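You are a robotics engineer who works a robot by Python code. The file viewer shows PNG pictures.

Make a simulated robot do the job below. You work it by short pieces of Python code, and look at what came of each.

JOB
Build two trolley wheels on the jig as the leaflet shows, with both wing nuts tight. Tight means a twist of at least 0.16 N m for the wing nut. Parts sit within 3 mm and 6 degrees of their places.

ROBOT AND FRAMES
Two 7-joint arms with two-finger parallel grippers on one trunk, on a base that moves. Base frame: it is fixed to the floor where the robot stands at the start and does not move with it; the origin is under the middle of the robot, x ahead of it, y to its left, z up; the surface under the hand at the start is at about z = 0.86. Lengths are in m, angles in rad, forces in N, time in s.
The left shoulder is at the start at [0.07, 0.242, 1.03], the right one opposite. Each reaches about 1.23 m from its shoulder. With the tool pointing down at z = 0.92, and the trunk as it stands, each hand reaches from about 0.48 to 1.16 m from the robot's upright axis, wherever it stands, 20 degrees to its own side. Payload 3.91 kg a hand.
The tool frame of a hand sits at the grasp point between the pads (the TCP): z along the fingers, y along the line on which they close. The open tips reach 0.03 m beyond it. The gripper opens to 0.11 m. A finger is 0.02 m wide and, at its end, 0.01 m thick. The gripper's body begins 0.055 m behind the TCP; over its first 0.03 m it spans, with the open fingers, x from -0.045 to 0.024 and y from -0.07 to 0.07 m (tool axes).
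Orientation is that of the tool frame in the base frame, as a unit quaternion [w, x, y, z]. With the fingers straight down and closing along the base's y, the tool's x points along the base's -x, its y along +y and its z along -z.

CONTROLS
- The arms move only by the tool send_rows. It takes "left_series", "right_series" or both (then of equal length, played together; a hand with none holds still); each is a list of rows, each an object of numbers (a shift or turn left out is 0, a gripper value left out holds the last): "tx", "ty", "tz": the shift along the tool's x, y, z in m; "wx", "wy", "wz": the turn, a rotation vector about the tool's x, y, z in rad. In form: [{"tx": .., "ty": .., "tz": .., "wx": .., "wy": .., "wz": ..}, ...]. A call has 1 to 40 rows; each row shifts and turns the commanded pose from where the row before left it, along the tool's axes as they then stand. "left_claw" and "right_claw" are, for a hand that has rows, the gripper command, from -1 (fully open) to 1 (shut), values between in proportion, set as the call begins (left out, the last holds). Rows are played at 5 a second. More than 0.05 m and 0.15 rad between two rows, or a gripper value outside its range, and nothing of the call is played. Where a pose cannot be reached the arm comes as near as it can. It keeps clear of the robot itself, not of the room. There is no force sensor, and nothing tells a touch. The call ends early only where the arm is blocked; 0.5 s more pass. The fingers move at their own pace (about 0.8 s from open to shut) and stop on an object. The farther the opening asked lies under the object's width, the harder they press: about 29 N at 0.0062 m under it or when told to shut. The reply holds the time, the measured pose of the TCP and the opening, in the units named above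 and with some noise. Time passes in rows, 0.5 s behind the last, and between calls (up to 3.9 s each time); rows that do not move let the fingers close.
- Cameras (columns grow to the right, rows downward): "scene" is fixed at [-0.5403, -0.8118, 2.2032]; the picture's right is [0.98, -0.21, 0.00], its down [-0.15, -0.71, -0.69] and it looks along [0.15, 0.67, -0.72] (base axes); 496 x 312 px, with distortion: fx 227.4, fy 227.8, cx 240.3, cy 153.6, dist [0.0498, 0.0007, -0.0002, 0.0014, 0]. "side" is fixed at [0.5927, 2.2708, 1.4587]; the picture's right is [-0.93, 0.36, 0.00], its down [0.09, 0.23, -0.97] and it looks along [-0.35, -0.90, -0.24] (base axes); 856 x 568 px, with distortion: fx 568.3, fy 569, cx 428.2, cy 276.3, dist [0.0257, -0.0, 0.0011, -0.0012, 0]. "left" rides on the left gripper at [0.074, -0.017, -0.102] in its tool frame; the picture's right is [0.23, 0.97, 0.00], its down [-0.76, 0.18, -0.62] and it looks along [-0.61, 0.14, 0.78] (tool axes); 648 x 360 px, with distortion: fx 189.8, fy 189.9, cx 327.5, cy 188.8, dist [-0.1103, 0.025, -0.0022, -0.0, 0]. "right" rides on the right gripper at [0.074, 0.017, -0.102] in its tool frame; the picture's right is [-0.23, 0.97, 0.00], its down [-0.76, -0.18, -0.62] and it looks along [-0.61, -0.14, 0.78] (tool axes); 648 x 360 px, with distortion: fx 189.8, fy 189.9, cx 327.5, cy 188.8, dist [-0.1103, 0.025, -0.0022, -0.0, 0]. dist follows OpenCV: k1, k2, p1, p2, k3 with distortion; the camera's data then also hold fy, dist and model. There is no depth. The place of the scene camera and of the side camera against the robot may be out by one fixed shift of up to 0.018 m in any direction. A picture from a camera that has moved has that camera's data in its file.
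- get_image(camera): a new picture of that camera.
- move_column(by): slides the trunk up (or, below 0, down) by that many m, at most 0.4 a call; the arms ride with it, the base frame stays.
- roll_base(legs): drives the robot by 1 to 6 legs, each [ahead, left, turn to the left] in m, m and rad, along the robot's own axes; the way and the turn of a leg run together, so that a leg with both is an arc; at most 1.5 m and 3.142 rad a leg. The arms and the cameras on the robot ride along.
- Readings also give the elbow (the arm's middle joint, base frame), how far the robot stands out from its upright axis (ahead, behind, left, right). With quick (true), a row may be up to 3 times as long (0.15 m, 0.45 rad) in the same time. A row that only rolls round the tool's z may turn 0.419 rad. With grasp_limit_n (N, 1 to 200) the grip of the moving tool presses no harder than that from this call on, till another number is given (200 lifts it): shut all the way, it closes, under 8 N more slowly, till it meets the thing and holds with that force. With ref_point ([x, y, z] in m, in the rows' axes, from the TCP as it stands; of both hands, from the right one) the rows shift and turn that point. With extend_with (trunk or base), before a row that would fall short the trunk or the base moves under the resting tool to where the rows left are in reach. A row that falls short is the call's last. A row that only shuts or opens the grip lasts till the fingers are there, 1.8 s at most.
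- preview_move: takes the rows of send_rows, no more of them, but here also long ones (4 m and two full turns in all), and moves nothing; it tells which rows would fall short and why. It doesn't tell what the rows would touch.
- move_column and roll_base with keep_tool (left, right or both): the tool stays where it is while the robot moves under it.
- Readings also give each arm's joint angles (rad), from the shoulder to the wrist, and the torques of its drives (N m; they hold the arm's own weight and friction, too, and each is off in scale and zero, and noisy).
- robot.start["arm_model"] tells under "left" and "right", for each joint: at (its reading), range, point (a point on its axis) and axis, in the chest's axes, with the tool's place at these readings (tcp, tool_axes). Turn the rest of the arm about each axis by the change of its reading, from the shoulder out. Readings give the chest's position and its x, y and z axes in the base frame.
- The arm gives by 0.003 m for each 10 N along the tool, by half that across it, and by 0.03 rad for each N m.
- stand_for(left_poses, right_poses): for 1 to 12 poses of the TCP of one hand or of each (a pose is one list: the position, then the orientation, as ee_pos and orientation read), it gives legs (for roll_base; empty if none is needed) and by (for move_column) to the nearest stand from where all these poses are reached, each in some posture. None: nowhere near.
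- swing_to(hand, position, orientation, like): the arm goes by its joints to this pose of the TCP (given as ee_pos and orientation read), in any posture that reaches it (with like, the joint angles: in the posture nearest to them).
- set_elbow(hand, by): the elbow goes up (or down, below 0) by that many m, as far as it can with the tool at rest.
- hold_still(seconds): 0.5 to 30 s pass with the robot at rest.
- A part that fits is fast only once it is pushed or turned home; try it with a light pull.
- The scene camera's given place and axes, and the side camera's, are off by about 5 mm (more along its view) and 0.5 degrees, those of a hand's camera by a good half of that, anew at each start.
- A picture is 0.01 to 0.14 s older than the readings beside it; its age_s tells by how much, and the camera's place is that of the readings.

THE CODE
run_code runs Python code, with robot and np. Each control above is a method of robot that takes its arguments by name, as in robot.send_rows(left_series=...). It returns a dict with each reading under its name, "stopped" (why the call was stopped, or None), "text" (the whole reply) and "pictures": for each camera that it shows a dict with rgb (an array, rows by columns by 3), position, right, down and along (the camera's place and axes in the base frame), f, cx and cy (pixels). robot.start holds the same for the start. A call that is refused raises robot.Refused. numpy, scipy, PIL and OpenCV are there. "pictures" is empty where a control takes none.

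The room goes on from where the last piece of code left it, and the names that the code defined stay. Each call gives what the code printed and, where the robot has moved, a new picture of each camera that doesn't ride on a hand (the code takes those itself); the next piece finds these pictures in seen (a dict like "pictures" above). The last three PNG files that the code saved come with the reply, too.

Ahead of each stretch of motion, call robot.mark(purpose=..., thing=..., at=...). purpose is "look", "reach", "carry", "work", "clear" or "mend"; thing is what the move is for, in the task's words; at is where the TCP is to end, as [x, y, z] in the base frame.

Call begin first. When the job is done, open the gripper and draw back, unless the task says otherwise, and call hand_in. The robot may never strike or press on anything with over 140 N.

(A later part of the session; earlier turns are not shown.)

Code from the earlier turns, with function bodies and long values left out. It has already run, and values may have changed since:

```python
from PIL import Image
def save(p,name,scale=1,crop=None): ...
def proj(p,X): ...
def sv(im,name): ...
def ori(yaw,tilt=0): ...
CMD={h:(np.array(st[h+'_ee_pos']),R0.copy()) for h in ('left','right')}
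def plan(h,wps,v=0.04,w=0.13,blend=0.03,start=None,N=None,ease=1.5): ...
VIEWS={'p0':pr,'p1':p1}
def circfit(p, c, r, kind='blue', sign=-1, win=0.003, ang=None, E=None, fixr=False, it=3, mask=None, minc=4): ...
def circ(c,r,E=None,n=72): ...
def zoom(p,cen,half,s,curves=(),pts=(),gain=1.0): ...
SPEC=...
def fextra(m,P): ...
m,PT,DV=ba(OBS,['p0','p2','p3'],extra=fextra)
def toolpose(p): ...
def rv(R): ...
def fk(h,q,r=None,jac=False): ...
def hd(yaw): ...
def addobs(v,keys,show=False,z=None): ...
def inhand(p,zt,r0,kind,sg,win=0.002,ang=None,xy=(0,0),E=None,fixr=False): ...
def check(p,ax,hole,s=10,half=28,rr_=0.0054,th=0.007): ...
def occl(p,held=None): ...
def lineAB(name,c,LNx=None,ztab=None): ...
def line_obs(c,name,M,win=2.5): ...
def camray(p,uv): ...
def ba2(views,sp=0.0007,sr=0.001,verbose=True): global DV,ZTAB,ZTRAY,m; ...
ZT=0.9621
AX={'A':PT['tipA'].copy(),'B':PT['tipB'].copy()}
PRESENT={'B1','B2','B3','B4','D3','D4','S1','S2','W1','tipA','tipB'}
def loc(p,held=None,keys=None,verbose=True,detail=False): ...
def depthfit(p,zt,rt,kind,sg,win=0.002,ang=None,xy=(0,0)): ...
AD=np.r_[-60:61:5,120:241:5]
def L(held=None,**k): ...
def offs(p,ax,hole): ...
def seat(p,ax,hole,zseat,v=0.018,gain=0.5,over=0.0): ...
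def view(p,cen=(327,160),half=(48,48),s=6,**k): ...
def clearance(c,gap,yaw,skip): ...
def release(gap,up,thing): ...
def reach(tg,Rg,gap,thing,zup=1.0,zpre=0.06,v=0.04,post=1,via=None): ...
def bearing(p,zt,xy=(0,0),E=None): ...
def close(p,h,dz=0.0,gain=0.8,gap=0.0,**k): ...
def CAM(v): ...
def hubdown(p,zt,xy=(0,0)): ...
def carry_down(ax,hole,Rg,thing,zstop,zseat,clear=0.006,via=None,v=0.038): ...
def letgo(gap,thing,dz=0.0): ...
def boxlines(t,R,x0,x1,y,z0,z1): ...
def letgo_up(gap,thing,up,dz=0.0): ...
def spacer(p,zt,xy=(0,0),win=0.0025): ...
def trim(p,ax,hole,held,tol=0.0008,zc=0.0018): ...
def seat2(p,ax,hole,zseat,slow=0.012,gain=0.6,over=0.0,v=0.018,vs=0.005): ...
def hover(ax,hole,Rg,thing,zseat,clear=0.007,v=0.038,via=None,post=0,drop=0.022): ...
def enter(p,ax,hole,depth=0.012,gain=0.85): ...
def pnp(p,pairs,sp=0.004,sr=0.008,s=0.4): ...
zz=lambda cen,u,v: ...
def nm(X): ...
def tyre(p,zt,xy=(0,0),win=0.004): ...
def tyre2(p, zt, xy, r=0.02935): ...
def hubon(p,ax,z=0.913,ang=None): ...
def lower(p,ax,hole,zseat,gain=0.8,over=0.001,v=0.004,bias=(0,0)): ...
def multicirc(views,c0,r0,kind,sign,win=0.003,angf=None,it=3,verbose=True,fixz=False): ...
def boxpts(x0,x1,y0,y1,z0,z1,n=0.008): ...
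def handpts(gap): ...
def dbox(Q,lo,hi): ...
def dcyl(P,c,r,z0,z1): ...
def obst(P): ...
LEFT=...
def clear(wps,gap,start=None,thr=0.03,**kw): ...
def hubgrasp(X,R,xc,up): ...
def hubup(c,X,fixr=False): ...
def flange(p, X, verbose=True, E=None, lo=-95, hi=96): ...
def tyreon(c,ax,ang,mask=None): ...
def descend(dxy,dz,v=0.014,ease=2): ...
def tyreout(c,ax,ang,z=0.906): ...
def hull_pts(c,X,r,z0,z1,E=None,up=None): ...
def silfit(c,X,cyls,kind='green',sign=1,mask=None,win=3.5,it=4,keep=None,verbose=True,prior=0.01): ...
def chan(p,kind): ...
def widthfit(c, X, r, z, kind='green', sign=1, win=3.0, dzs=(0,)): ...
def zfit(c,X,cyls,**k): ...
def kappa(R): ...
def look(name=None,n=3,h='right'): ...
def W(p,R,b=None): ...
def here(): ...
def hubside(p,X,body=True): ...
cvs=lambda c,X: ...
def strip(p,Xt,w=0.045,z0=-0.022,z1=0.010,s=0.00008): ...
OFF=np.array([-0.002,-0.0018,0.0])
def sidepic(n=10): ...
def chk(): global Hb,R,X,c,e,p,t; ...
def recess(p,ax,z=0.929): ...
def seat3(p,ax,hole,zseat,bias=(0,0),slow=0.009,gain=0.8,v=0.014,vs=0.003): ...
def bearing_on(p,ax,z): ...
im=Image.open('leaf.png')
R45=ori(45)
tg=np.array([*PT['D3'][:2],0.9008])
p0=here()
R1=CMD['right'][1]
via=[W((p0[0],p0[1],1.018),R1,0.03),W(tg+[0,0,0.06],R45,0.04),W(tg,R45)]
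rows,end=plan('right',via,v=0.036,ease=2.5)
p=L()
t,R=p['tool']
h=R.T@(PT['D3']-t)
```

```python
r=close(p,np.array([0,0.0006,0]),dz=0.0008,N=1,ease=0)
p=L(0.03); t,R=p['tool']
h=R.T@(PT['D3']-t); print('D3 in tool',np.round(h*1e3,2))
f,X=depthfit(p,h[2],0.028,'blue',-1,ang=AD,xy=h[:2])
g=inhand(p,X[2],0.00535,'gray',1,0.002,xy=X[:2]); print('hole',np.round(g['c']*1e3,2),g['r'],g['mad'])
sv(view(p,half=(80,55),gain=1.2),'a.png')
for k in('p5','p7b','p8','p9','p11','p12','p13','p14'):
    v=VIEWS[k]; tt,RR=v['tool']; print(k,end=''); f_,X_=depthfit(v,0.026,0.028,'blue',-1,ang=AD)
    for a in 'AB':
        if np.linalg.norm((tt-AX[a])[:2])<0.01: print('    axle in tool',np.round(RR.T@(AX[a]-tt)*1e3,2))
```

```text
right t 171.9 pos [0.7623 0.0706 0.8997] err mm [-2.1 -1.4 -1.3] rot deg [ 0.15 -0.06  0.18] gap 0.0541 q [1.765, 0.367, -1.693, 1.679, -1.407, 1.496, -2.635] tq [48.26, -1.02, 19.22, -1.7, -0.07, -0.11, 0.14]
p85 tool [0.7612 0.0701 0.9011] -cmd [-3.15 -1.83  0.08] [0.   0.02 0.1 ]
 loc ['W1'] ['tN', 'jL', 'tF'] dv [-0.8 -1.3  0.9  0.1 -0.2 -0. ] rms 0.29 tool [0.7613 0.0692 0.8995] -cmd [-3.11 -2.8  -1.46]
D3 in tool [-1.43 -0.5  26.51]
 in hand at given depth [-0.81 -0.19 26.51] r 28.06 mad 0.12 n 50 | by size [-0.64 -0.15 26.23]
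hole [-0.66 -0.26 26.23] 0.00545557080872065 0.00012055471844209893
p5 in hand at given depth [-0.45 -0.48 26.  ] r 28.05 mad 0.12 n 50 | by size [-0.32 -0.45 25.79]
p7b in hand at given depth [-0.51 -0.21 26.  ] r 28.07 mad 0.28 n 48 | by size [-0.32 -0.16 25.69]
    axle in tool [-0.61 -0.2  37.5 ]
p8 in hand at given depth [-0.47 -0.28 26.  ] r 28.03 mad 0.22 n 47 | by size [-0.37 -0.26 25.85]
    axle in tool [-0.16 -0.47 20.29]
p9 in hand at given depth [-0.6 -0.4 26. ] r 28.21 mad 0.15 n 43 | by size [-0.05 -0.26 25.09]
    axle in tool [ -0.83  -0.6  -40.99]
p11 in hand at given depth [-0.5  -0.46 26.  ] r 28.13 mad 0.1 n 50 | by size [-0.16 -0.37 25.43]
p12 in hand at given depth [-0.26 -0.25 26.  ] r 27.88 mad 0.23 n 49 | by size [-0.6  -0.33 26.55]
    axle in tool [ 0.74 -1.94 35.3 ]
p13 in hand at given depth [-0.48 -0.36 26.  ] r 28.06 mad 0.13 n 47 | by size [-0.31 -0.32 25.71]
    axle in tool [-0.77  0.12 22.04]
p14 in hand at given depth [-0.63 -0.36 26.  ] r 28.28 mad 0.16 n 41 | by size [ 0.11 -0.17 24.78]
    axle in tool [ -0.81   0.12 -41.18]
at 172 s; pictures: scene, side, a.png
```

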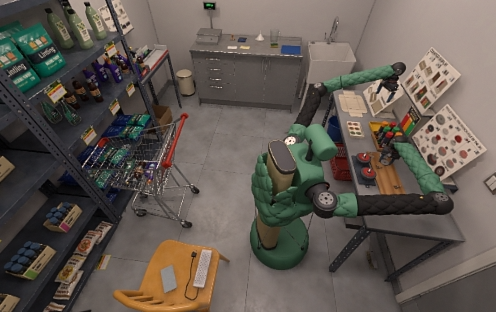

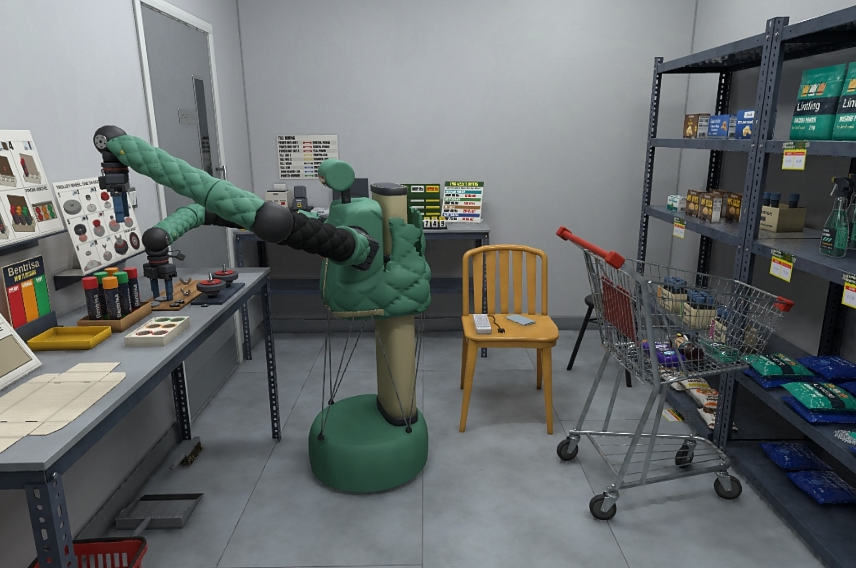

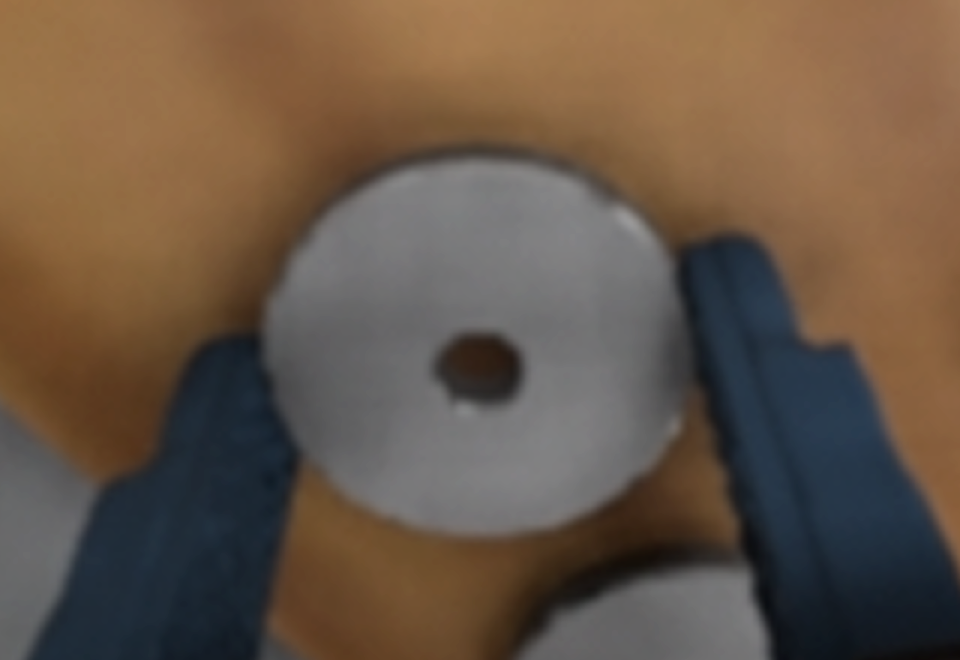

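```python
PRESENT.discard('D3'); LEFT.pop('D3')
hole=np.array([-0.0008,-0.00028,0.0340])
OFF[:]=[-0.0016,-0.0016,0.0006]
r=hover('B',hole,R45,'disc (thread guard)',0.930)
p=L(0.03); e=offs(p,'B',hole); f,X=depthfit(p,0.0265,0.028,'blue',-1,ang=AD); recess(p,'B',0.9283)
c=p['cam']; Xs=np.array([*AX['B'][:2],0.9283])
sv(zoom(c,proj(c,AX['B']),(60,60),7,[proj(c,circ(Xs,0.035)),proj(c,circ(Xs+[0,0,0.002],0.0122))],[proj(c,AX['B'])],gain=1.3),'a.png')
save(p,'b.png',2)
```

```text
right t 175.0 pos [ 0.5478 -0.0236  1.0037] err mm [-0.6 -2.   1.2] rot deg [ 0.15 -0.06  0.18] gap 0.0541 q [1.929, 0.614, -1.581, 2.197, -1.23, 1.557, -2.353] tq [37.15, -5.0, 16.29, -5.17, -0.08, -0.13, 0.16]
p86 tool [ 0.5465 -0.0237  1.0047] -cmd [-1.95 -2.06  2.24] [-0.05 -0.05  0.1 ]
 loc [] ['jN', 'tN', 'tF', 'jR', 'tR'] dv [-0.6 -1.5  0.8  0.2  0.1  0. ] rms 0.67 tool [ 0.5462 -0.0246  1.0031] -cmd [-2.22 -2.96  0.65]
 hole - axle mm [-0.6  -1.38  7.05]
 in hand at given depth [ 0.08  0.04 26.5 ] r 28.91 mad 0.24 n 50 | by size [ 2.43  0.61 22.54]
  flange [-0.83 -1.28] dia 69.72 51 0.07
  recess [2.55 0.77] dia 38.82 28 0.15
at 175 s; pictures: scene, side, a.png, b.png
```

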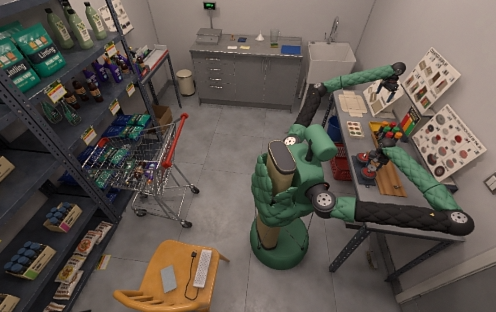

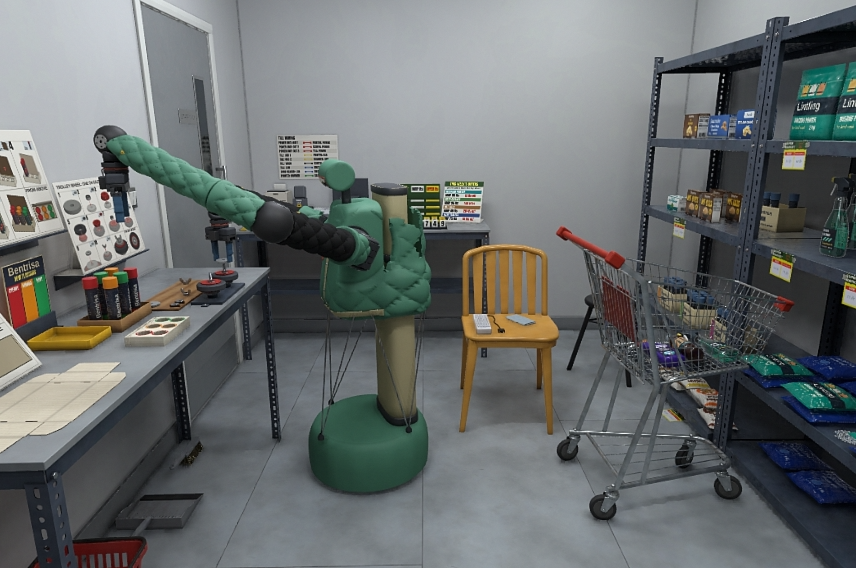

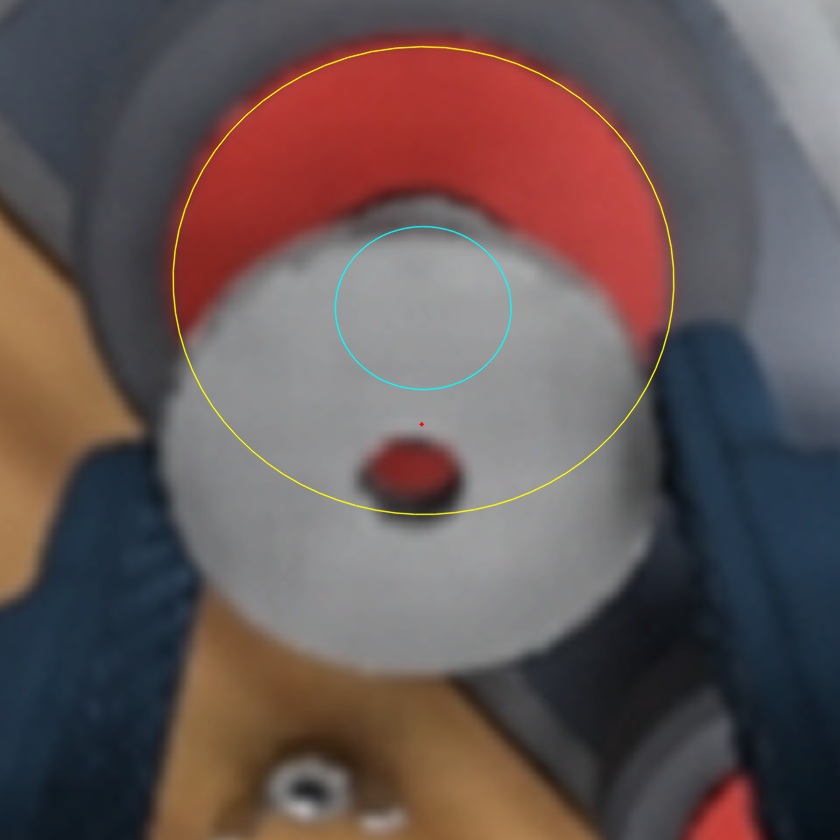

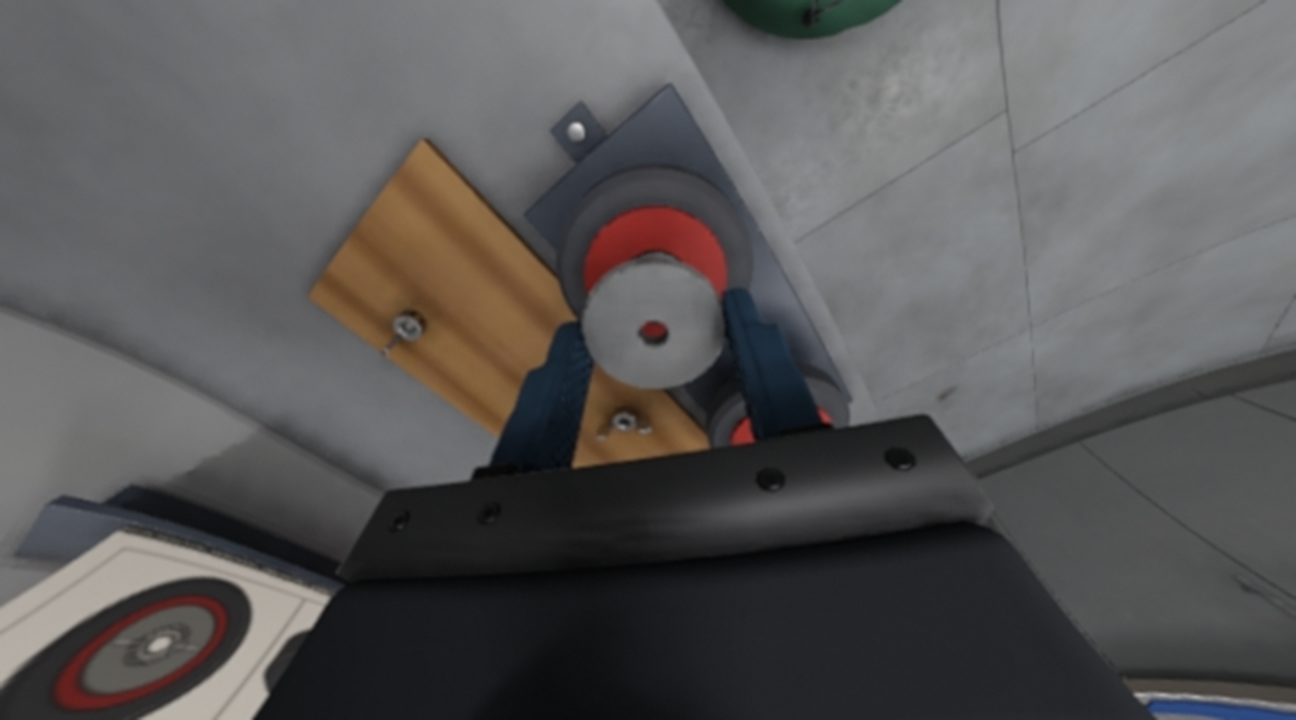

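```python
def flangeobs(v,ax,z=0.9283,span=100):
    c=v['cam']; Xs=np.array([*AX[ax][:2],z]); a=np.degrees(np.arctan2(*(c['position']-Xs)[1::-1]))
    f=circfit(c,Xs,0.035,'red',-1,0.003,ang=a+np.arange(-span,span+1,4),mask=occl(v))
    return f
for k in('p77','p80','p81','p82','p83','p86'):
    v=VIEWS[k]; f=flangeobs(v,'B',span=100 if k in('p77','p86') else 180)
    tb=circfit(v['cam'],AX['B'],*SPEC['t'][:1],*SPEC['t'][1:])
    print(k,'flange',None if f is None else (np.round((f['c']-AX['B'])[:2]*1e3,2),round(f['r']*2e3,2),f['n'],round(f['mad']*1e3,2)),'tip',None if tb is None else (np.round((tb['c']-AX['B'])[:2]*1e3,2),round(tb['r']*2e3,2)),'cam',np.round(v['cam']['position']-AX['B'],3))
g=inhand(p,0.0265,0.00535,'gray',1,0.002,xy=(-0.0008,-0.0003)); print('hole',np.round(g['c']*1e3,2),g['r'],g['mad'])
g=inhand(p,0.0265,0.028,'gray',-1,0.002,xy=(-0.0008,-0.0003),ang=np.arange(120,241,5)); print('far rim',np.round(g['c']*1e3,2),g['r'],g['mad'])
print(SPEC)
```

```text
p77 flange (array([-0.68, -0.8 ]), np.float64(69.8), 34, 0.07) tip (array([-0.08, -0.12]), np.float64(8.39)) cam [-0.062  0.043  0.099]
p80 flange (array([ 0.03, -0.51]), np.float64(70.84), 91, 0.18) tip (array([-0.03,  0.11]), np.float64(8.37)) cam [-0.027  0.125  0.144]
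p81 flange (array([-0.06, -0.61]), np.float64(70.74), 87, 0.18) tip (array([ 0.08, -0.02]), np.float64(8.08)) cam [-0.026  0.126  0.127]
p82 flange (array([-0.48,  0.28]), np.float64(70.88), 69, 0.19) tip (array([0.42, 0.36]), np.float64(9.29)) cam [-0.026  0.127  0.098]
p83 flange (array([-0.33, -1.17]), np.float64(71.11), 68, 0.18) tip (array([-0.51,  0.63]), np.float64(6.84)) cam [-0.025  0.126  0.099]
p86 flange (array([-1.09, -1.39]), np.float64(69.24), 34, 0.12) tip (array([-28.75, -12.79]), np.float64(66.78)) cam [-0.067 -0.042  0.14 ]
hole [-0.99 -0.32 26.5 ] 0.0055459073327454225 0.00012022643100396187
far rim [-0.86 -0.12 26.5 ] 0.028117974690078033 8.589734307851496e-05
{'B': (0.0105, 'gray', 0, 0.0025), 'D': (0.028, 'blue', -1, 0.004), 'W': (0.0135, 'blue', -1, 0.003), 'S': (0.0085, 'blue', -1, 0.0025), 't': (0.004, 'gray', -1, 0.0018)}
at 175 s; pictures: none, as the robot has not moved
```

```python
hole=np.array([-0.00085,-0.00028,0.0340])
r=enter(p,'B',hole,depth=0.011,gain=0.8)
p=L(0.03); e=offs(p,'B',hole)
g=inhand(p,0.0265,0.028,'gray',-1,0.002,xy=(-0.0008,-0.0003),ang=np.arange(120,241,5)); print('far rim',np.round(g['c']*1e3,2),g['r'],g['mad'])
c=p['cam']
sv(zoom(c,proj(c,AX['B']),(60,60),7,[proj(c,circ(Xs,0.035))],[proj(c,AX['B'])],gain=1.3),'a.png')
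```

```text
hole - axle mm [-0.57 -1.35  7.05]
right t 176.5 pos [ 0.5471 -0.0206  0.9837] err mm [-1.8 -0.1 -0.7] rot deg [0.21 0.09 0.18] gap 0.0541 q [1.913, 0.613, -1.606, 2.206, -1.258, 1.532, -2.347] tq [37.14, -3.85, 15.74, -5.73, -0.3, 0.21, 0.1]
p87 tool [ 0.547  -0.0221  0.9854] -cmd [-1.91 -1.6   0.92] [0.08 0.09 0.19]
 loc [] ['jN', 'tN', 'tF', 'jR', 'tR'] dv [-1.1 -1.3  0.7  0.2 -0.1 -0. ] rms 0.63 tool [ 0.547  -0.0233  0.984 ] -cmd [-1.83 -2.82 -0.46]
 hole - axle mm [  0.2   -0.06 -12.11]
far rim [-1.05 -0.1  26.5 ] 0.027946899131570394 7.644704258000234e-05
at 177 s; pictures: scene, side, a.png
```

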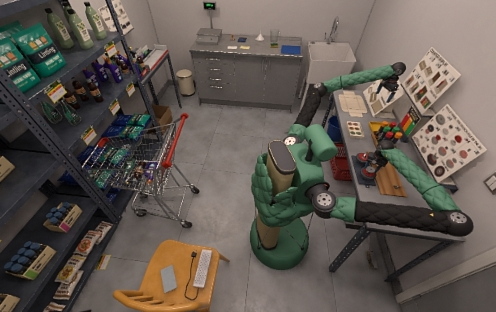

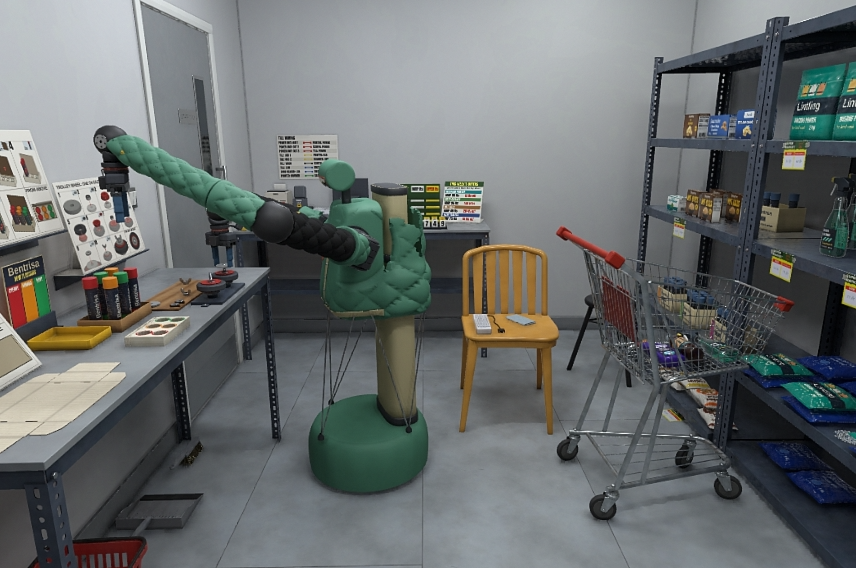

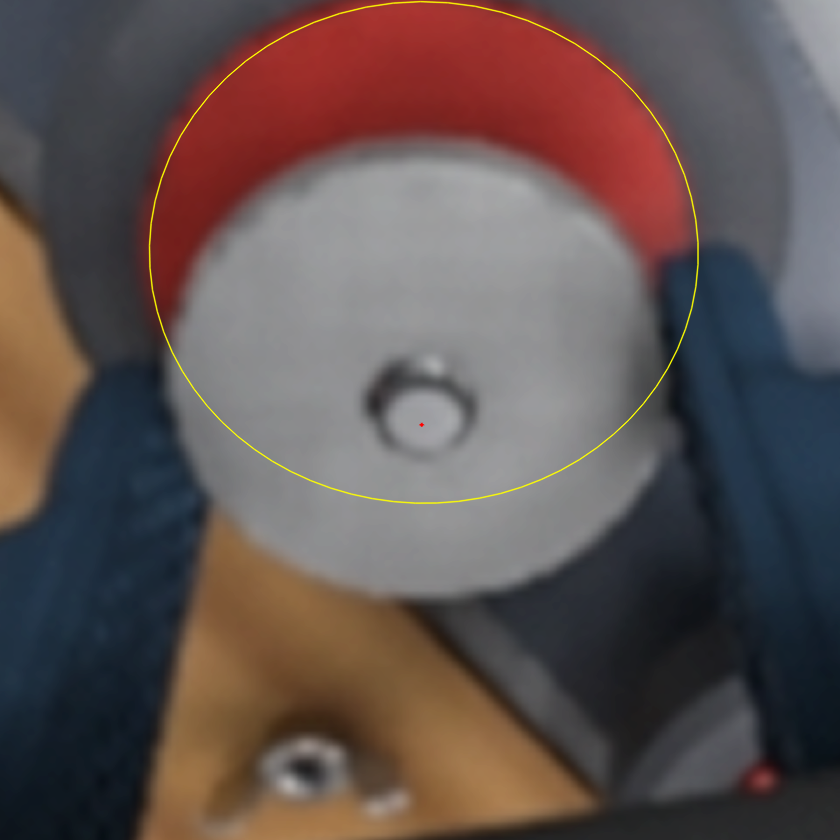

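```python
r=seat3(p,'B',hole,0.9300,bias=(0.0002,0.0),slow=0.005,gain=0.3)
p=L(0.03); e=offs(p,'B',hole); print('bottom',ZT+e[2])
g=inhand(p,0.0265,0.028,'gray',-1,0.002,xy=(-0.0008,-0.0003),ang=np.arange(120,241,5)); print('far rim',np.round(g['c']*1e3,2),g['r'],g['mad'])
c=p['cam']
sv(zoom(c,proj(c,AX['B']-[0,0,0.02]),(60,60),7,[proj(c,circ(Xs,0.035))],[proj(c,AX['B'])],gain=1.3),'a.png')
```

```text
hole - axle mm [  0.2   -0.06 -12.11]
right t 177.8 pos [ 0.5477 -0.0205  0.9635] err mm [-1.2  0.  -0.9] rot deg [ 0.3  -0.12  0.18] gap 0.0541 q [1.887, 0.616, -1.618, 2.22, -1.292, 1.518, -2.34] tq [37.04, -0.97, 15.0, -4.86, -0.45, 0.94, 0.09]
p88 tool [ 0.5464 -0.0222  0.9655] -cmd [-2.42 -1.71  1.07] [0.25 0.05 0.29]
 loc [] ['jN', 'tN', 'jF', 'tF', 'jR', 'tR'] dv [-1.6 -0.9 -0.1  0.1 -0.1  0.2] rms 0.72 tool [ 0.5467 -0.0241  0.965 ] -cmd [-2.2  -3.53  0.6 ]
 hole - axle mm [ -0.15  -0.66 -31.04]
bottom 0.9310640175729471
far rim [-0.47 -0.18 26.5 ] 0.0284866958393755 9.553814319963883e-05
at 178 s; pictures: scene, side, a.png
```

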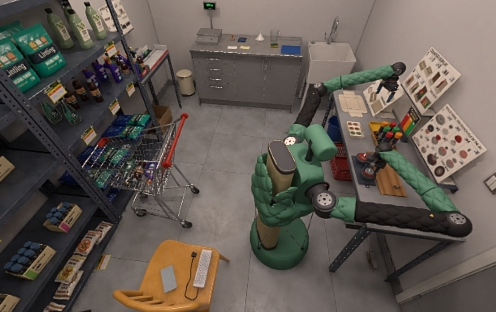

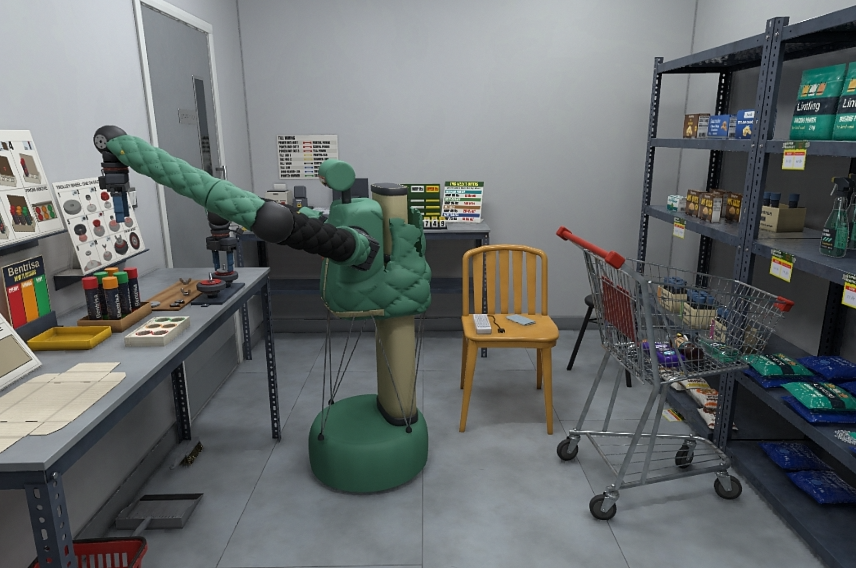

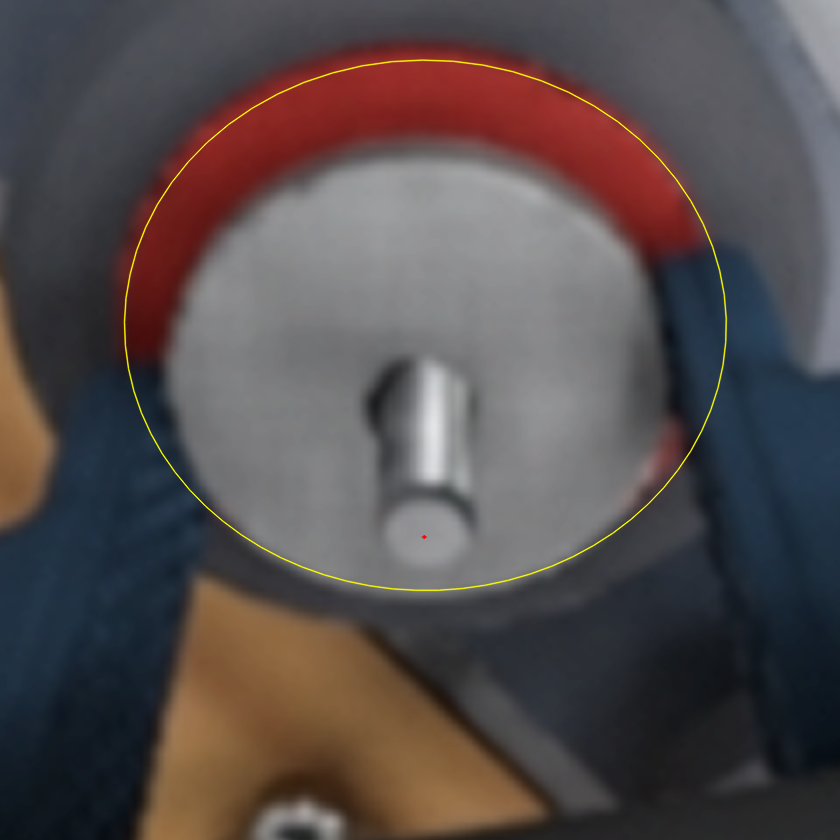

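```python
r=letgo(0.070,'disc (thread guard)',dz=-0.0004)
p=L(); t,R=p['tool']; c=p['cam']
def discon(p,ax,z=0.9378):
    c=p['cam']; Xs=np.array([*AX[ax][:2],z]); a=np.degrees(np.arctan2(*(c['position']-Xs)[1::-1]))
    f=circfit(c,Xs,0.028,'gray',-1,0.0025,ang=a+np.r_[np.arange(80,160,4),np.arange(200,280,4)],mask=occl(p),fixr=True)
    u=(c['position']-Xs)[:2]; dist=np.linalg.norm(u); u/=dist; hgt=c['position'][2]-z; d=(f['c']-AX[ax])[:2]
    print('  disc',np.round(d*1e3,2),f['n'],round(f['mad']*1e3,2),'-> top if centred',round(z-(d@u)*hgt/dist,4)); return f
f=discon(p,'B')
sv(zoom(c,proj(c,AX['B']-[0,0,0.02]),(60,60),7,[proj(c,circ([*AX['B'][:2],0.9378],0.028))],[proj(c,AX['B'])],gain=1.3),'a.png')
OFF[:]=[-0.0028,-0.0018,-0.0008]
tg=np.array([*PT['D4'][:2],0.9008])
p0=here(); R1=CMD['right'][1]; u=hd(45); u=np.array([u[0],u[1],0])
via=[W((p0[0],p0[1],1.02),R1,0.03),W(tg+[0,0,0.07]-u*0.012,R45,0.045),W(tg,R45)]
clear(via,0.070,thr=0.04)
rows,end=plan('right',via,v=0.036,ease=2.5); print(len(rows))
print(robot.preview_move(right_series=rows)['text'][:600])
```

```text
right t 178.6 pos [ 0.5471 -0.022   0.9631] err mm [-1.8 -1.5 -0.9] rot deg [ 0.26 -0.02  0.13] gap 0.0703 q [1.887, 0.616, -1.62, 2.22, -1.293, 1.518, -2.342] tq [37.92, -4.88, 15.69, -4.52, -0.01, -0.1, 0.15]
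p89 tool [ 0.5464 -0.0227  0.9644] -cmd [-2.44 -2.18  0.37] [0.15 0.07 0.13]
 loc ['tipB'] ['jN', 'tN', 'jF', 'tF', 'jR', 'tR'] dv [-2.6 -0.6 -0.4  0.4  0.4  0.3] rms 0.86 tool [ 0.5472 -0.0252  0.9643] -cmd [-1.71 -4.69  0.26]
  disc [-0.68 -0.46] 39 0.15 -> top if centred 0.9365
{'axleB': (28.6, 'fingers', 0.0), 'tyreB': (4.9, 'fingers', 0.0), 'axleA': (38.1, 'fingers', 1.4), 'tyreA': (33.5, 'fingers', 1.6), 'cans': (18.2, 'plug', 3.0), 'canbox': (22.7, 'fingers', 3.0), 'D4': (7.0, 'fingers', 3.0), 'tray': (2.0, 'fingers', 3.0), 'W2': (29.5, 'fingers', 2.85), 'table': (7.8, 'fingers', 3.0), 'W1': (39.8, 'fingers', 2.8)}
14
every row is in reach
at 179 s; pictures: scene, side, a.png
```

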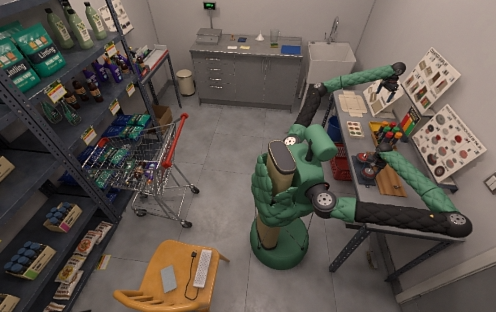

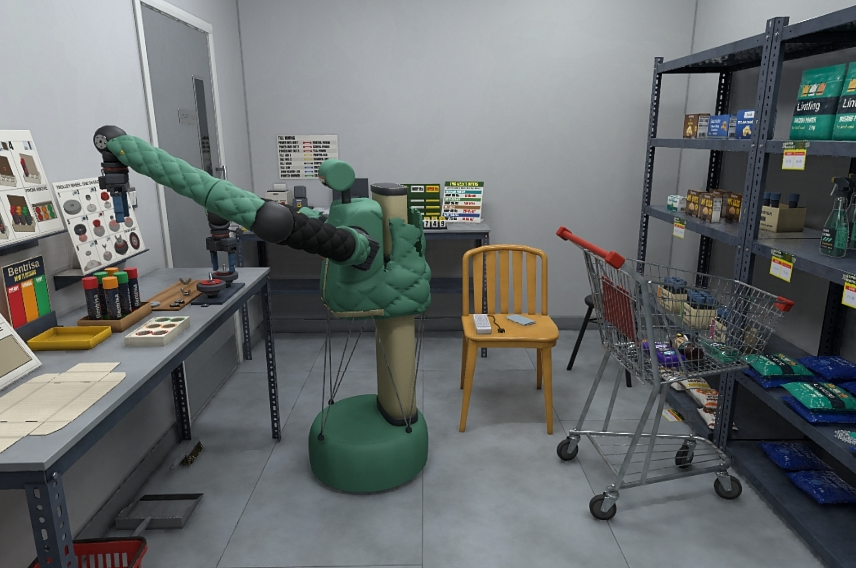

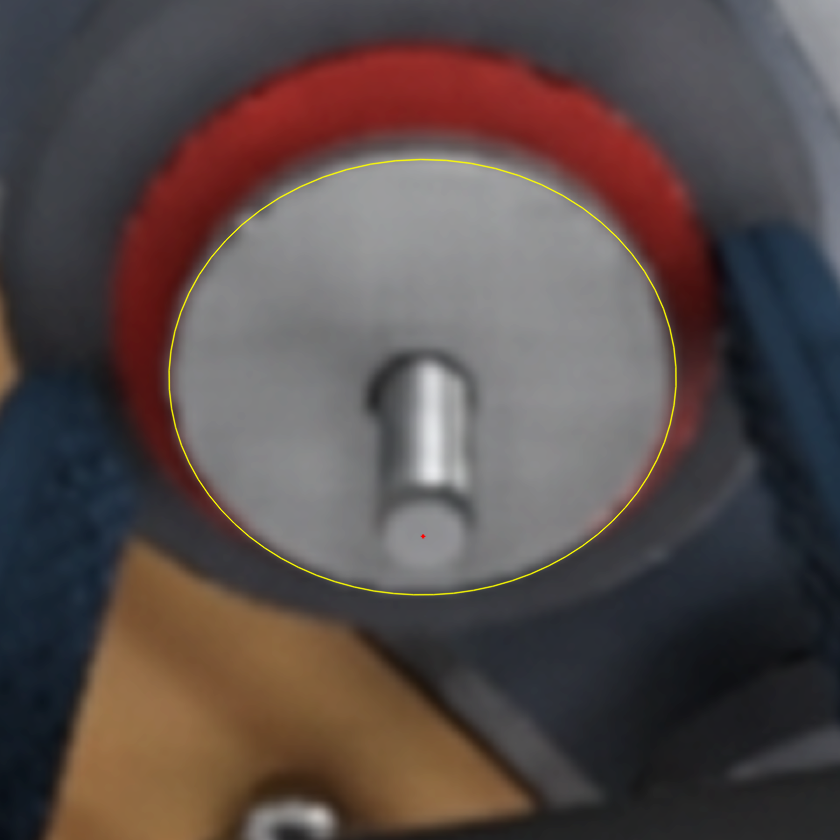

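```python
OFF[:]=[-0.0025,-0.0018,-0.0008]
via=[W((p0[0],p0[1],1.02),R1,0.03),W(tg+[0,0,0.07]-u*0.012,R45,0.045),W(tg,R45)]
r=reach(tg,R45,0.070,'disc (thread guard)',via=via,v=0.034)
p=L(); t,R=p['tool']
h=R.T@(PT['D4']-t); print('D4 in tool',np.round(h*1e3,2))
f,X=depthfit(p,h[2],0.028,'blue',-1,ang=AD,xy=h[:2])
sv(view(p,half=(80,55),gain=1.2),'a.png'); save(p,'b.png',2)
```

```text
right t 182.2 pos [0.7996 0.1329 0.8986] err mm [-0.7  0.7 -3. ] rot deg [-0.15  0.06  0.18] gap 0.0703 q [1.758, 0.236, -1.691, 1.503, -1.395, 1.504, -2.679] tq [50.43, -1.21, 18.75, -2.58, -0.05, -0.01, 0.04]
p90 tool [0.7984 0.1319 0.9015] -cmd [-1.87 -0.32 -0.09] [-0.04 -0.04  0.17]
 loc ['W1'] ['tN', 'tL', 'tF'] dv [-0.5 -1.1  0.7 -0.   0.   0.2] rms 0.83 tool [0.7983 0.1312 0.9003] -cmd [-1.93 -1.   -1.35]
D4 in tool [ 0.96 -0.14 27.22]
 in hand at given depth [ 1.45  0.27 27.22] r 27.94 mad 0.08 n 50 | by size [ 1.3   0.23 27.48]
at 182 s; pictures: scene, side, a.png, b.png
```

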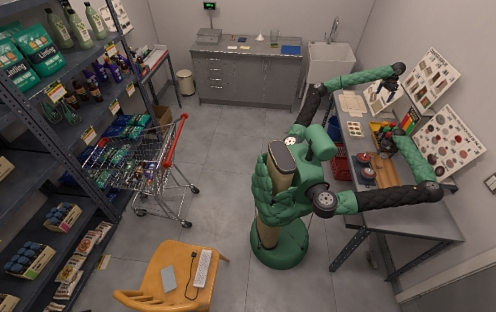

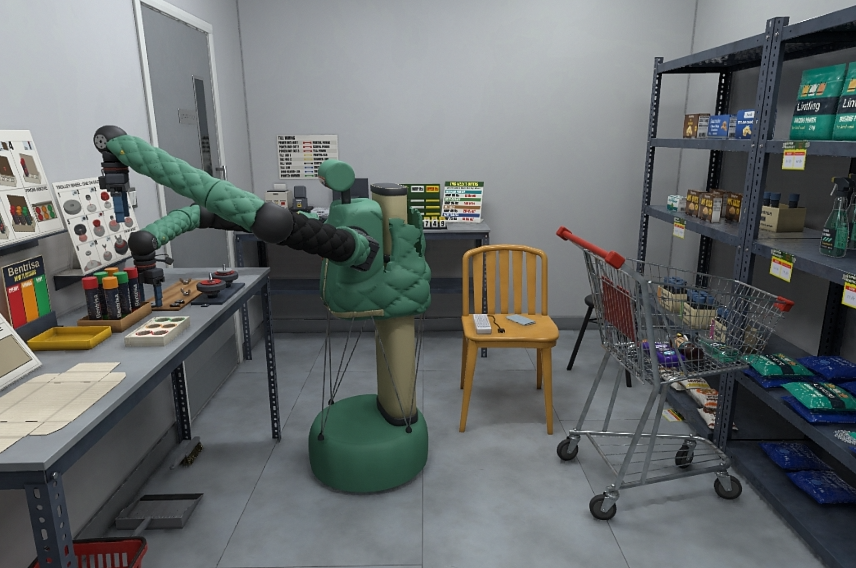

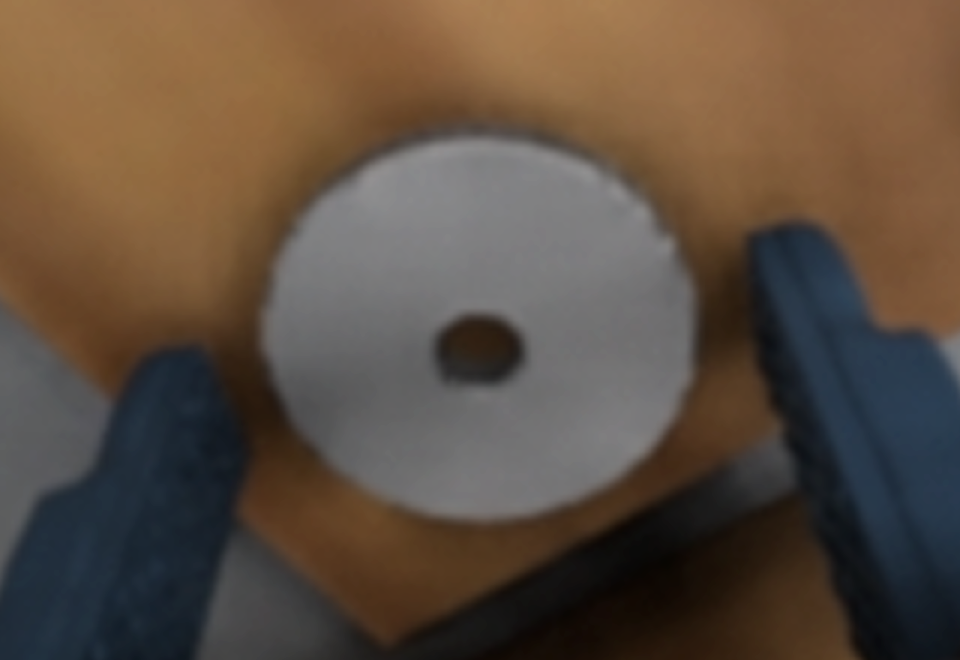

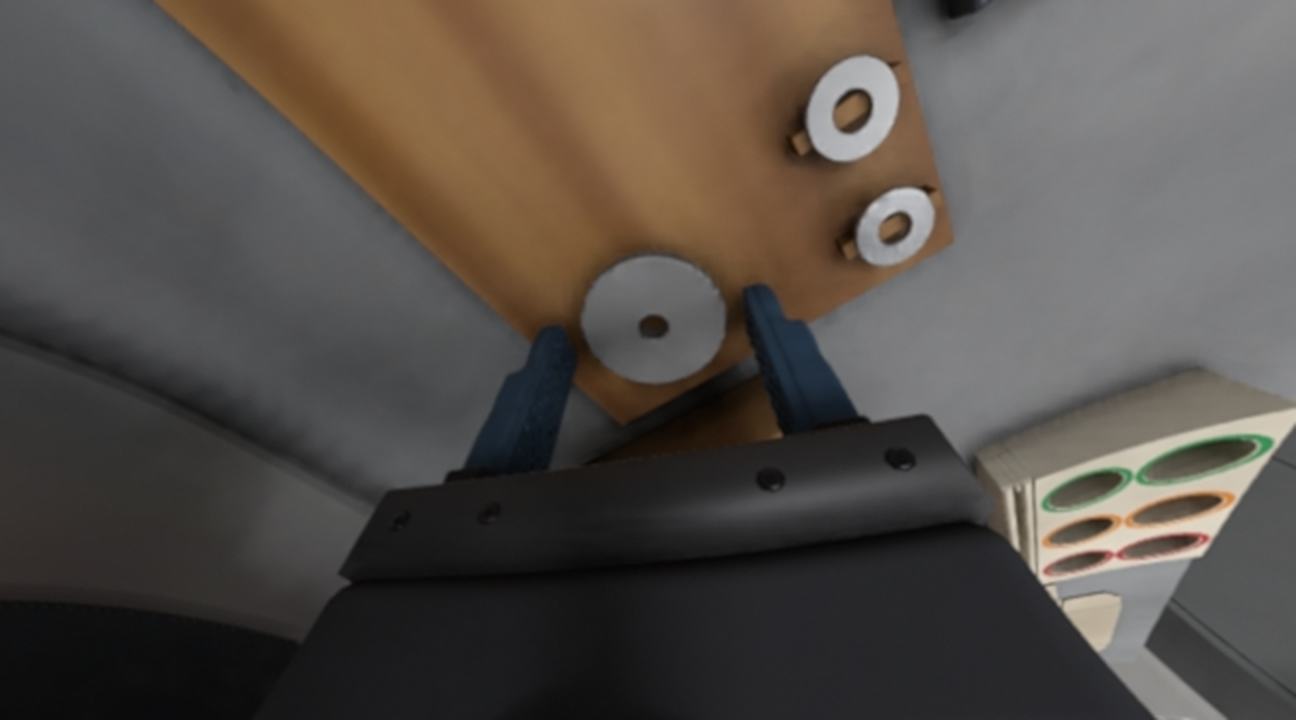

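```python
r=close(p,np.array([0.0011,0.0003,0]),dz=0.0,N=1,ease=0)
p=L(0.03); t,R=p['tool']
h=R.T@(PT['D4']-t); print('D4 in tool',np.round(h*1e3,2))
f,X=depthfit(p,h[2],0.028,'blue',-1,ang=AD,xy=h[:2])
g=inhand(p,X[2],0.00535,'gray',1,0.002,xy=X[:2]); print('hole',np.round(g['c']*1e3,2),g['r'],g['mad'])
PRESENT.discard('D4'); LEFT.pop('D4')
if 0.051<p['gap']<0.057:
    hole=np.array([(X[0]+f['c'][0])/2-0.0001,-0.00028,(X[2]+h[2])/2+0.0075]); print(hole)
    OFF[:]=[-0.0020,-0.0022,0.0006]
    p0=here(); tgA=AX['A']+[0,0,0.029]-R45@hole
    via=[W(p0+[0,0,0.025],R45,0.012),W((p0[0]-0.02,p0[1]-0.012,tgA[2]),R45,0.06)]
    clear(via+[W(tgA,R45)],0.054,thr=0.04)
    r=hover('A',hole,R45,'disc (thread guard)',0.930,via=via)
    p=L(0.03); e=offs(p,'A',hole); recess(p,'A',0.9283)
    g=inhand(p,hole[2]-0.0075,0.028,'gray',-1,0.002,xy=hole[:2],ang=np.arange(120,241,5)); print('far rim',np.round(g['c']*1e3,2),g['r'],g['mad'])
    c=p['cam']; Xs=np.array([*AX['A'][:2],0.9283])
    sv(zoom(c,proj(c,AX['A']),(60,60),7,[proj(c,circ(Xs,0.035)),proj(c,circ(Xs+[0,0,0.002],0.0122))],[proj(c,AX['A'])],gain=1.3),'a.png')
    save(p,'b.png',2)
```

```text
right t 183.2 pos [0.7972 0.131  0.9007] err mm [-2.3 -0.8 -0.9] rot deg [-0.3   0.12  0.18] gap 0.0543 q [1.758, 0.236, -1.689, 1.504, -1.391, 1.508, -2.679] tq [50.69, 0.12, 18.87, -2.4, 0.1, -0.21, 0.02]
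p91 tool [0.7968 0.1318 0.9027] -cmd [-2.72 -0.01  1.13] [-0.27  0.16  0.14]
 loc ['W1'] ['tN', 'tL', 'tF'] dv [-1.1 -1.4  1.1 -0.1 -0.   0.2] rms 0.86 tool [0.797  0.1306 0.9009] -cmd [-2.46 -1.19 -0.65]
D4 in tool [-0.55 -0.61 27.91]
 in hand at given depth [ 0.87 -0.28 27.91] r 28.1 mad 0.1 n 50 | by size [ 1.12 -0.21 27.48]
hole [ 1.17 -0.32 27.48] 0.005442962400236326 0.00012341958454436175
[ 0.00089461 -0.00028     0.03519729]
{'cans': (19.1, 'plug', 0.0), 'canbox': (24.3, 'fingers', 0.0), 'tray': (3.4, 'fingers', 0.0), 'table': (9.2, 'fingers', 0.0), 'W2': (37.9, 'fingers', 0.0), 'axleA': (32.1, 'fingers', 2.85)}
right t 186.2 pos [0.6007 0.1147 1.0027] err mm [-0.2 -0.3 -1. ] rot deg [-0.3   0.12  0.28] gap 0.0543 q [1.902, 0.34, -1.587, 1.939, -1.251, 1.55, -2.339] tq [43.02, -0.54, 17.24, -5.03, -0.01, 0.02, 0.11]
p92 tool [0.5988 0.1141 1.0044] -cmd [-2.12 -0.93  0.74] [-0.19  0.13  0.29]
 loc [] ['jN', 'tN', 'tL', 'jF', 'tF'] dv [-0.7 -0.5  0.2  0.2 -0.3  0.2] rms 0.63 tool [0.599  0.1133 1.0039] -cmd [-1.97 -1.71  0.26]
 hole - axle mm [-0.04  0.38  6.67]
  flange [0.24 0.12] dia 70.41 51 0.12
  recess [1.04 1.05] dia 34.44 27 0.16
far rim [-0.16 -0.51 27.7 ] 0.027072957636324186 0.00021274582351853838
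at 186 s; pictures: scene, side, a.png, b.png
```

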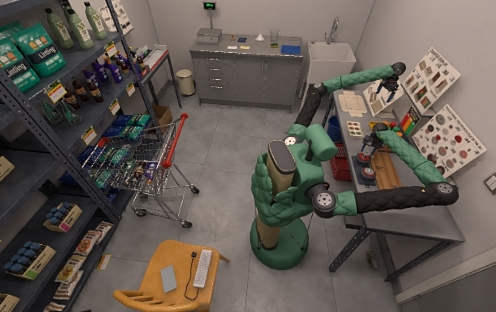

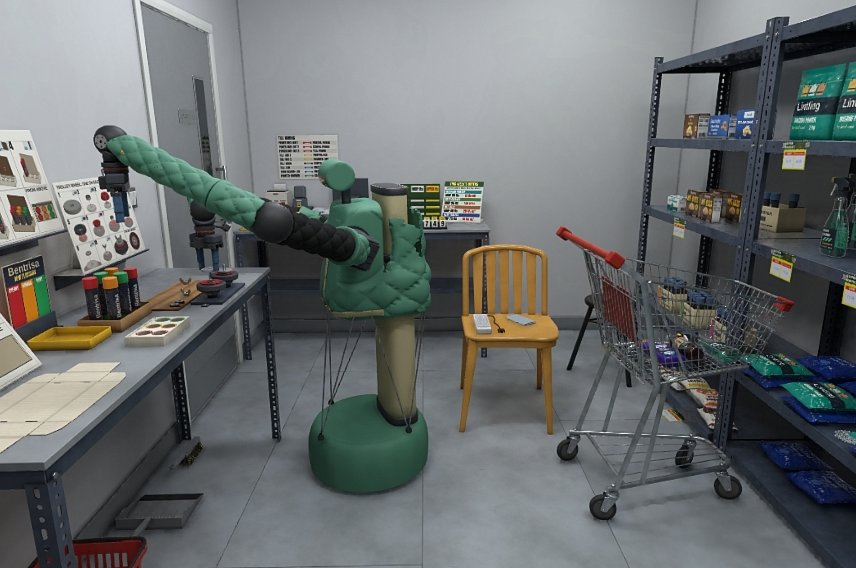

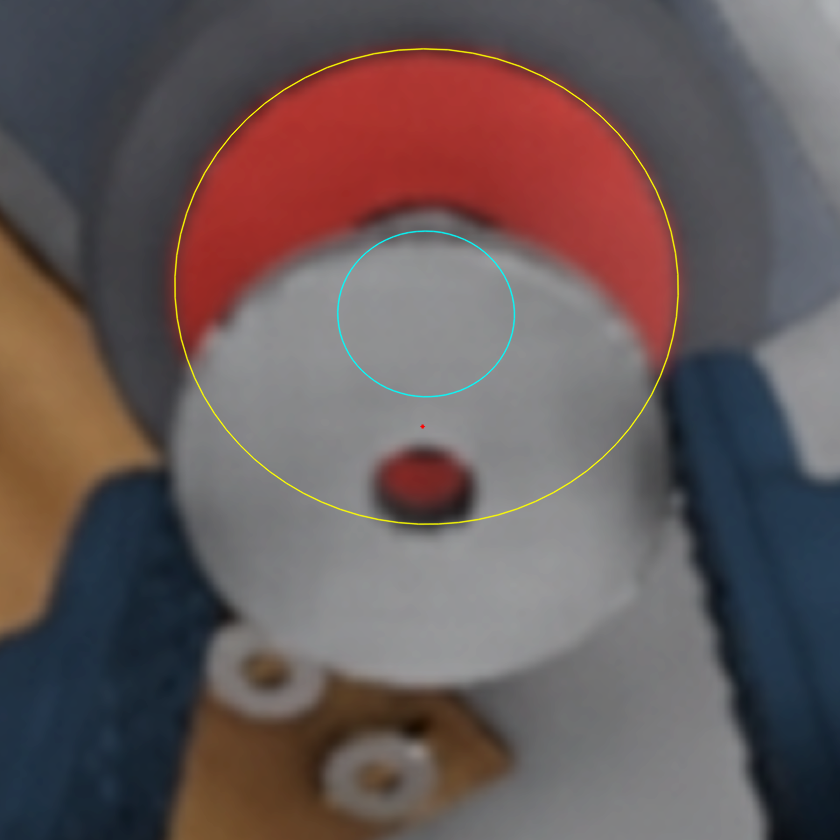

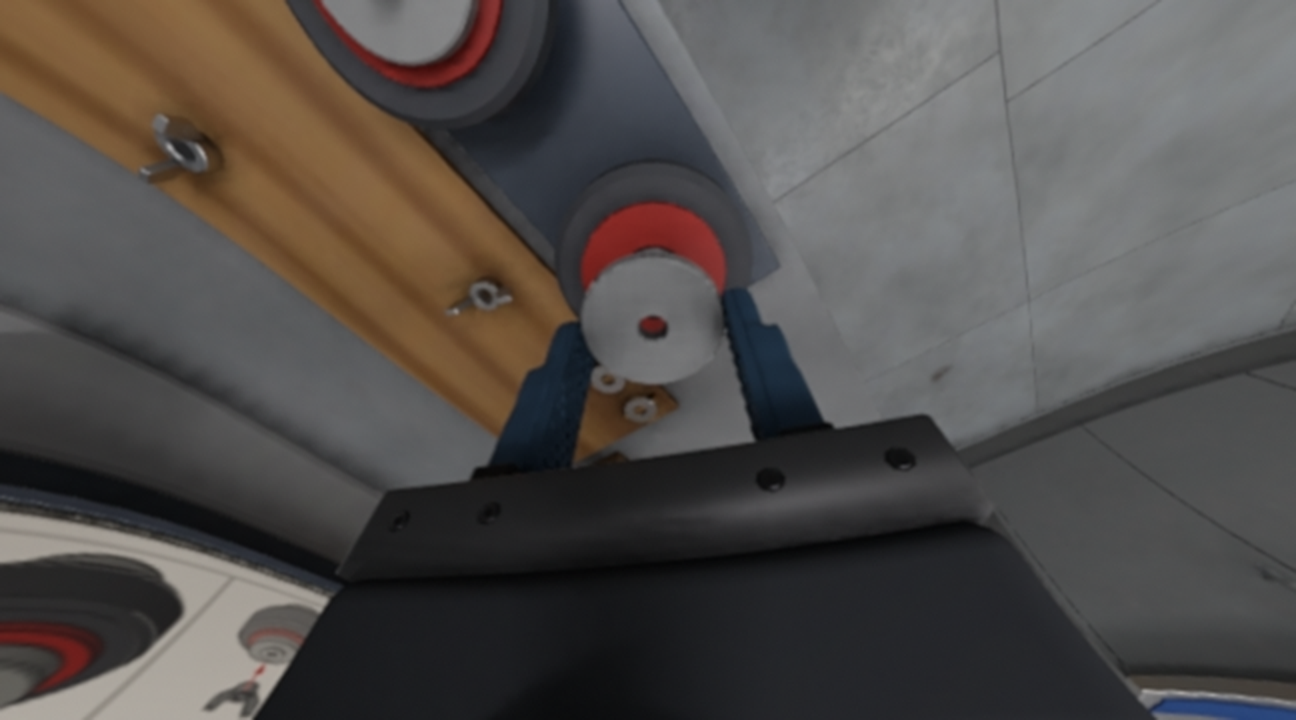

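```python
r=enter(p,'A',hole,depth=0.011,gain=0.3)
p=L(0.03); e=offs(p,'A',hole)
c=p['cam']
sv(zoom(c,proj(c,AX['A']),(60,60),7,[proj(c,circ(Xs,0.035))],[proj(c,AX['A'])],gain=1.3),'a.png')
```

```text
hole - axle mm [-0.04  0.38  6.67]
right t 187.6 pos [0.6005 0.115  0.9854] err mm [-0.4  0.1 -0.6] rot deg [-0.24  0.27  0.18] gap 0.0543 q [1.892, 0.34, -1.609, 1.95, -1.269, 1.527, -2.334] tq [43.26, -0.6, 17.63, -4.42, -0.13, 0.0, 0.16]
p93 tool [0.5997 0.1138 0.9861] -cmd [-1.26 -1.14  0.07] [-0.32  0.26  0.13]
 loc [] ['jN', 'tN', 'jF', 'tF'] dv [ 0.1  0.1 -0.2 -0.   0.   0.1] rms 0.73 tool [0.5996 0.1138 0.9863] -cmd [-1.37 -1.09  0.26]
 hole - axle mm [  0.5    0.82 -11.  ]
at 188 s; pictures: scene, side, a.png
```

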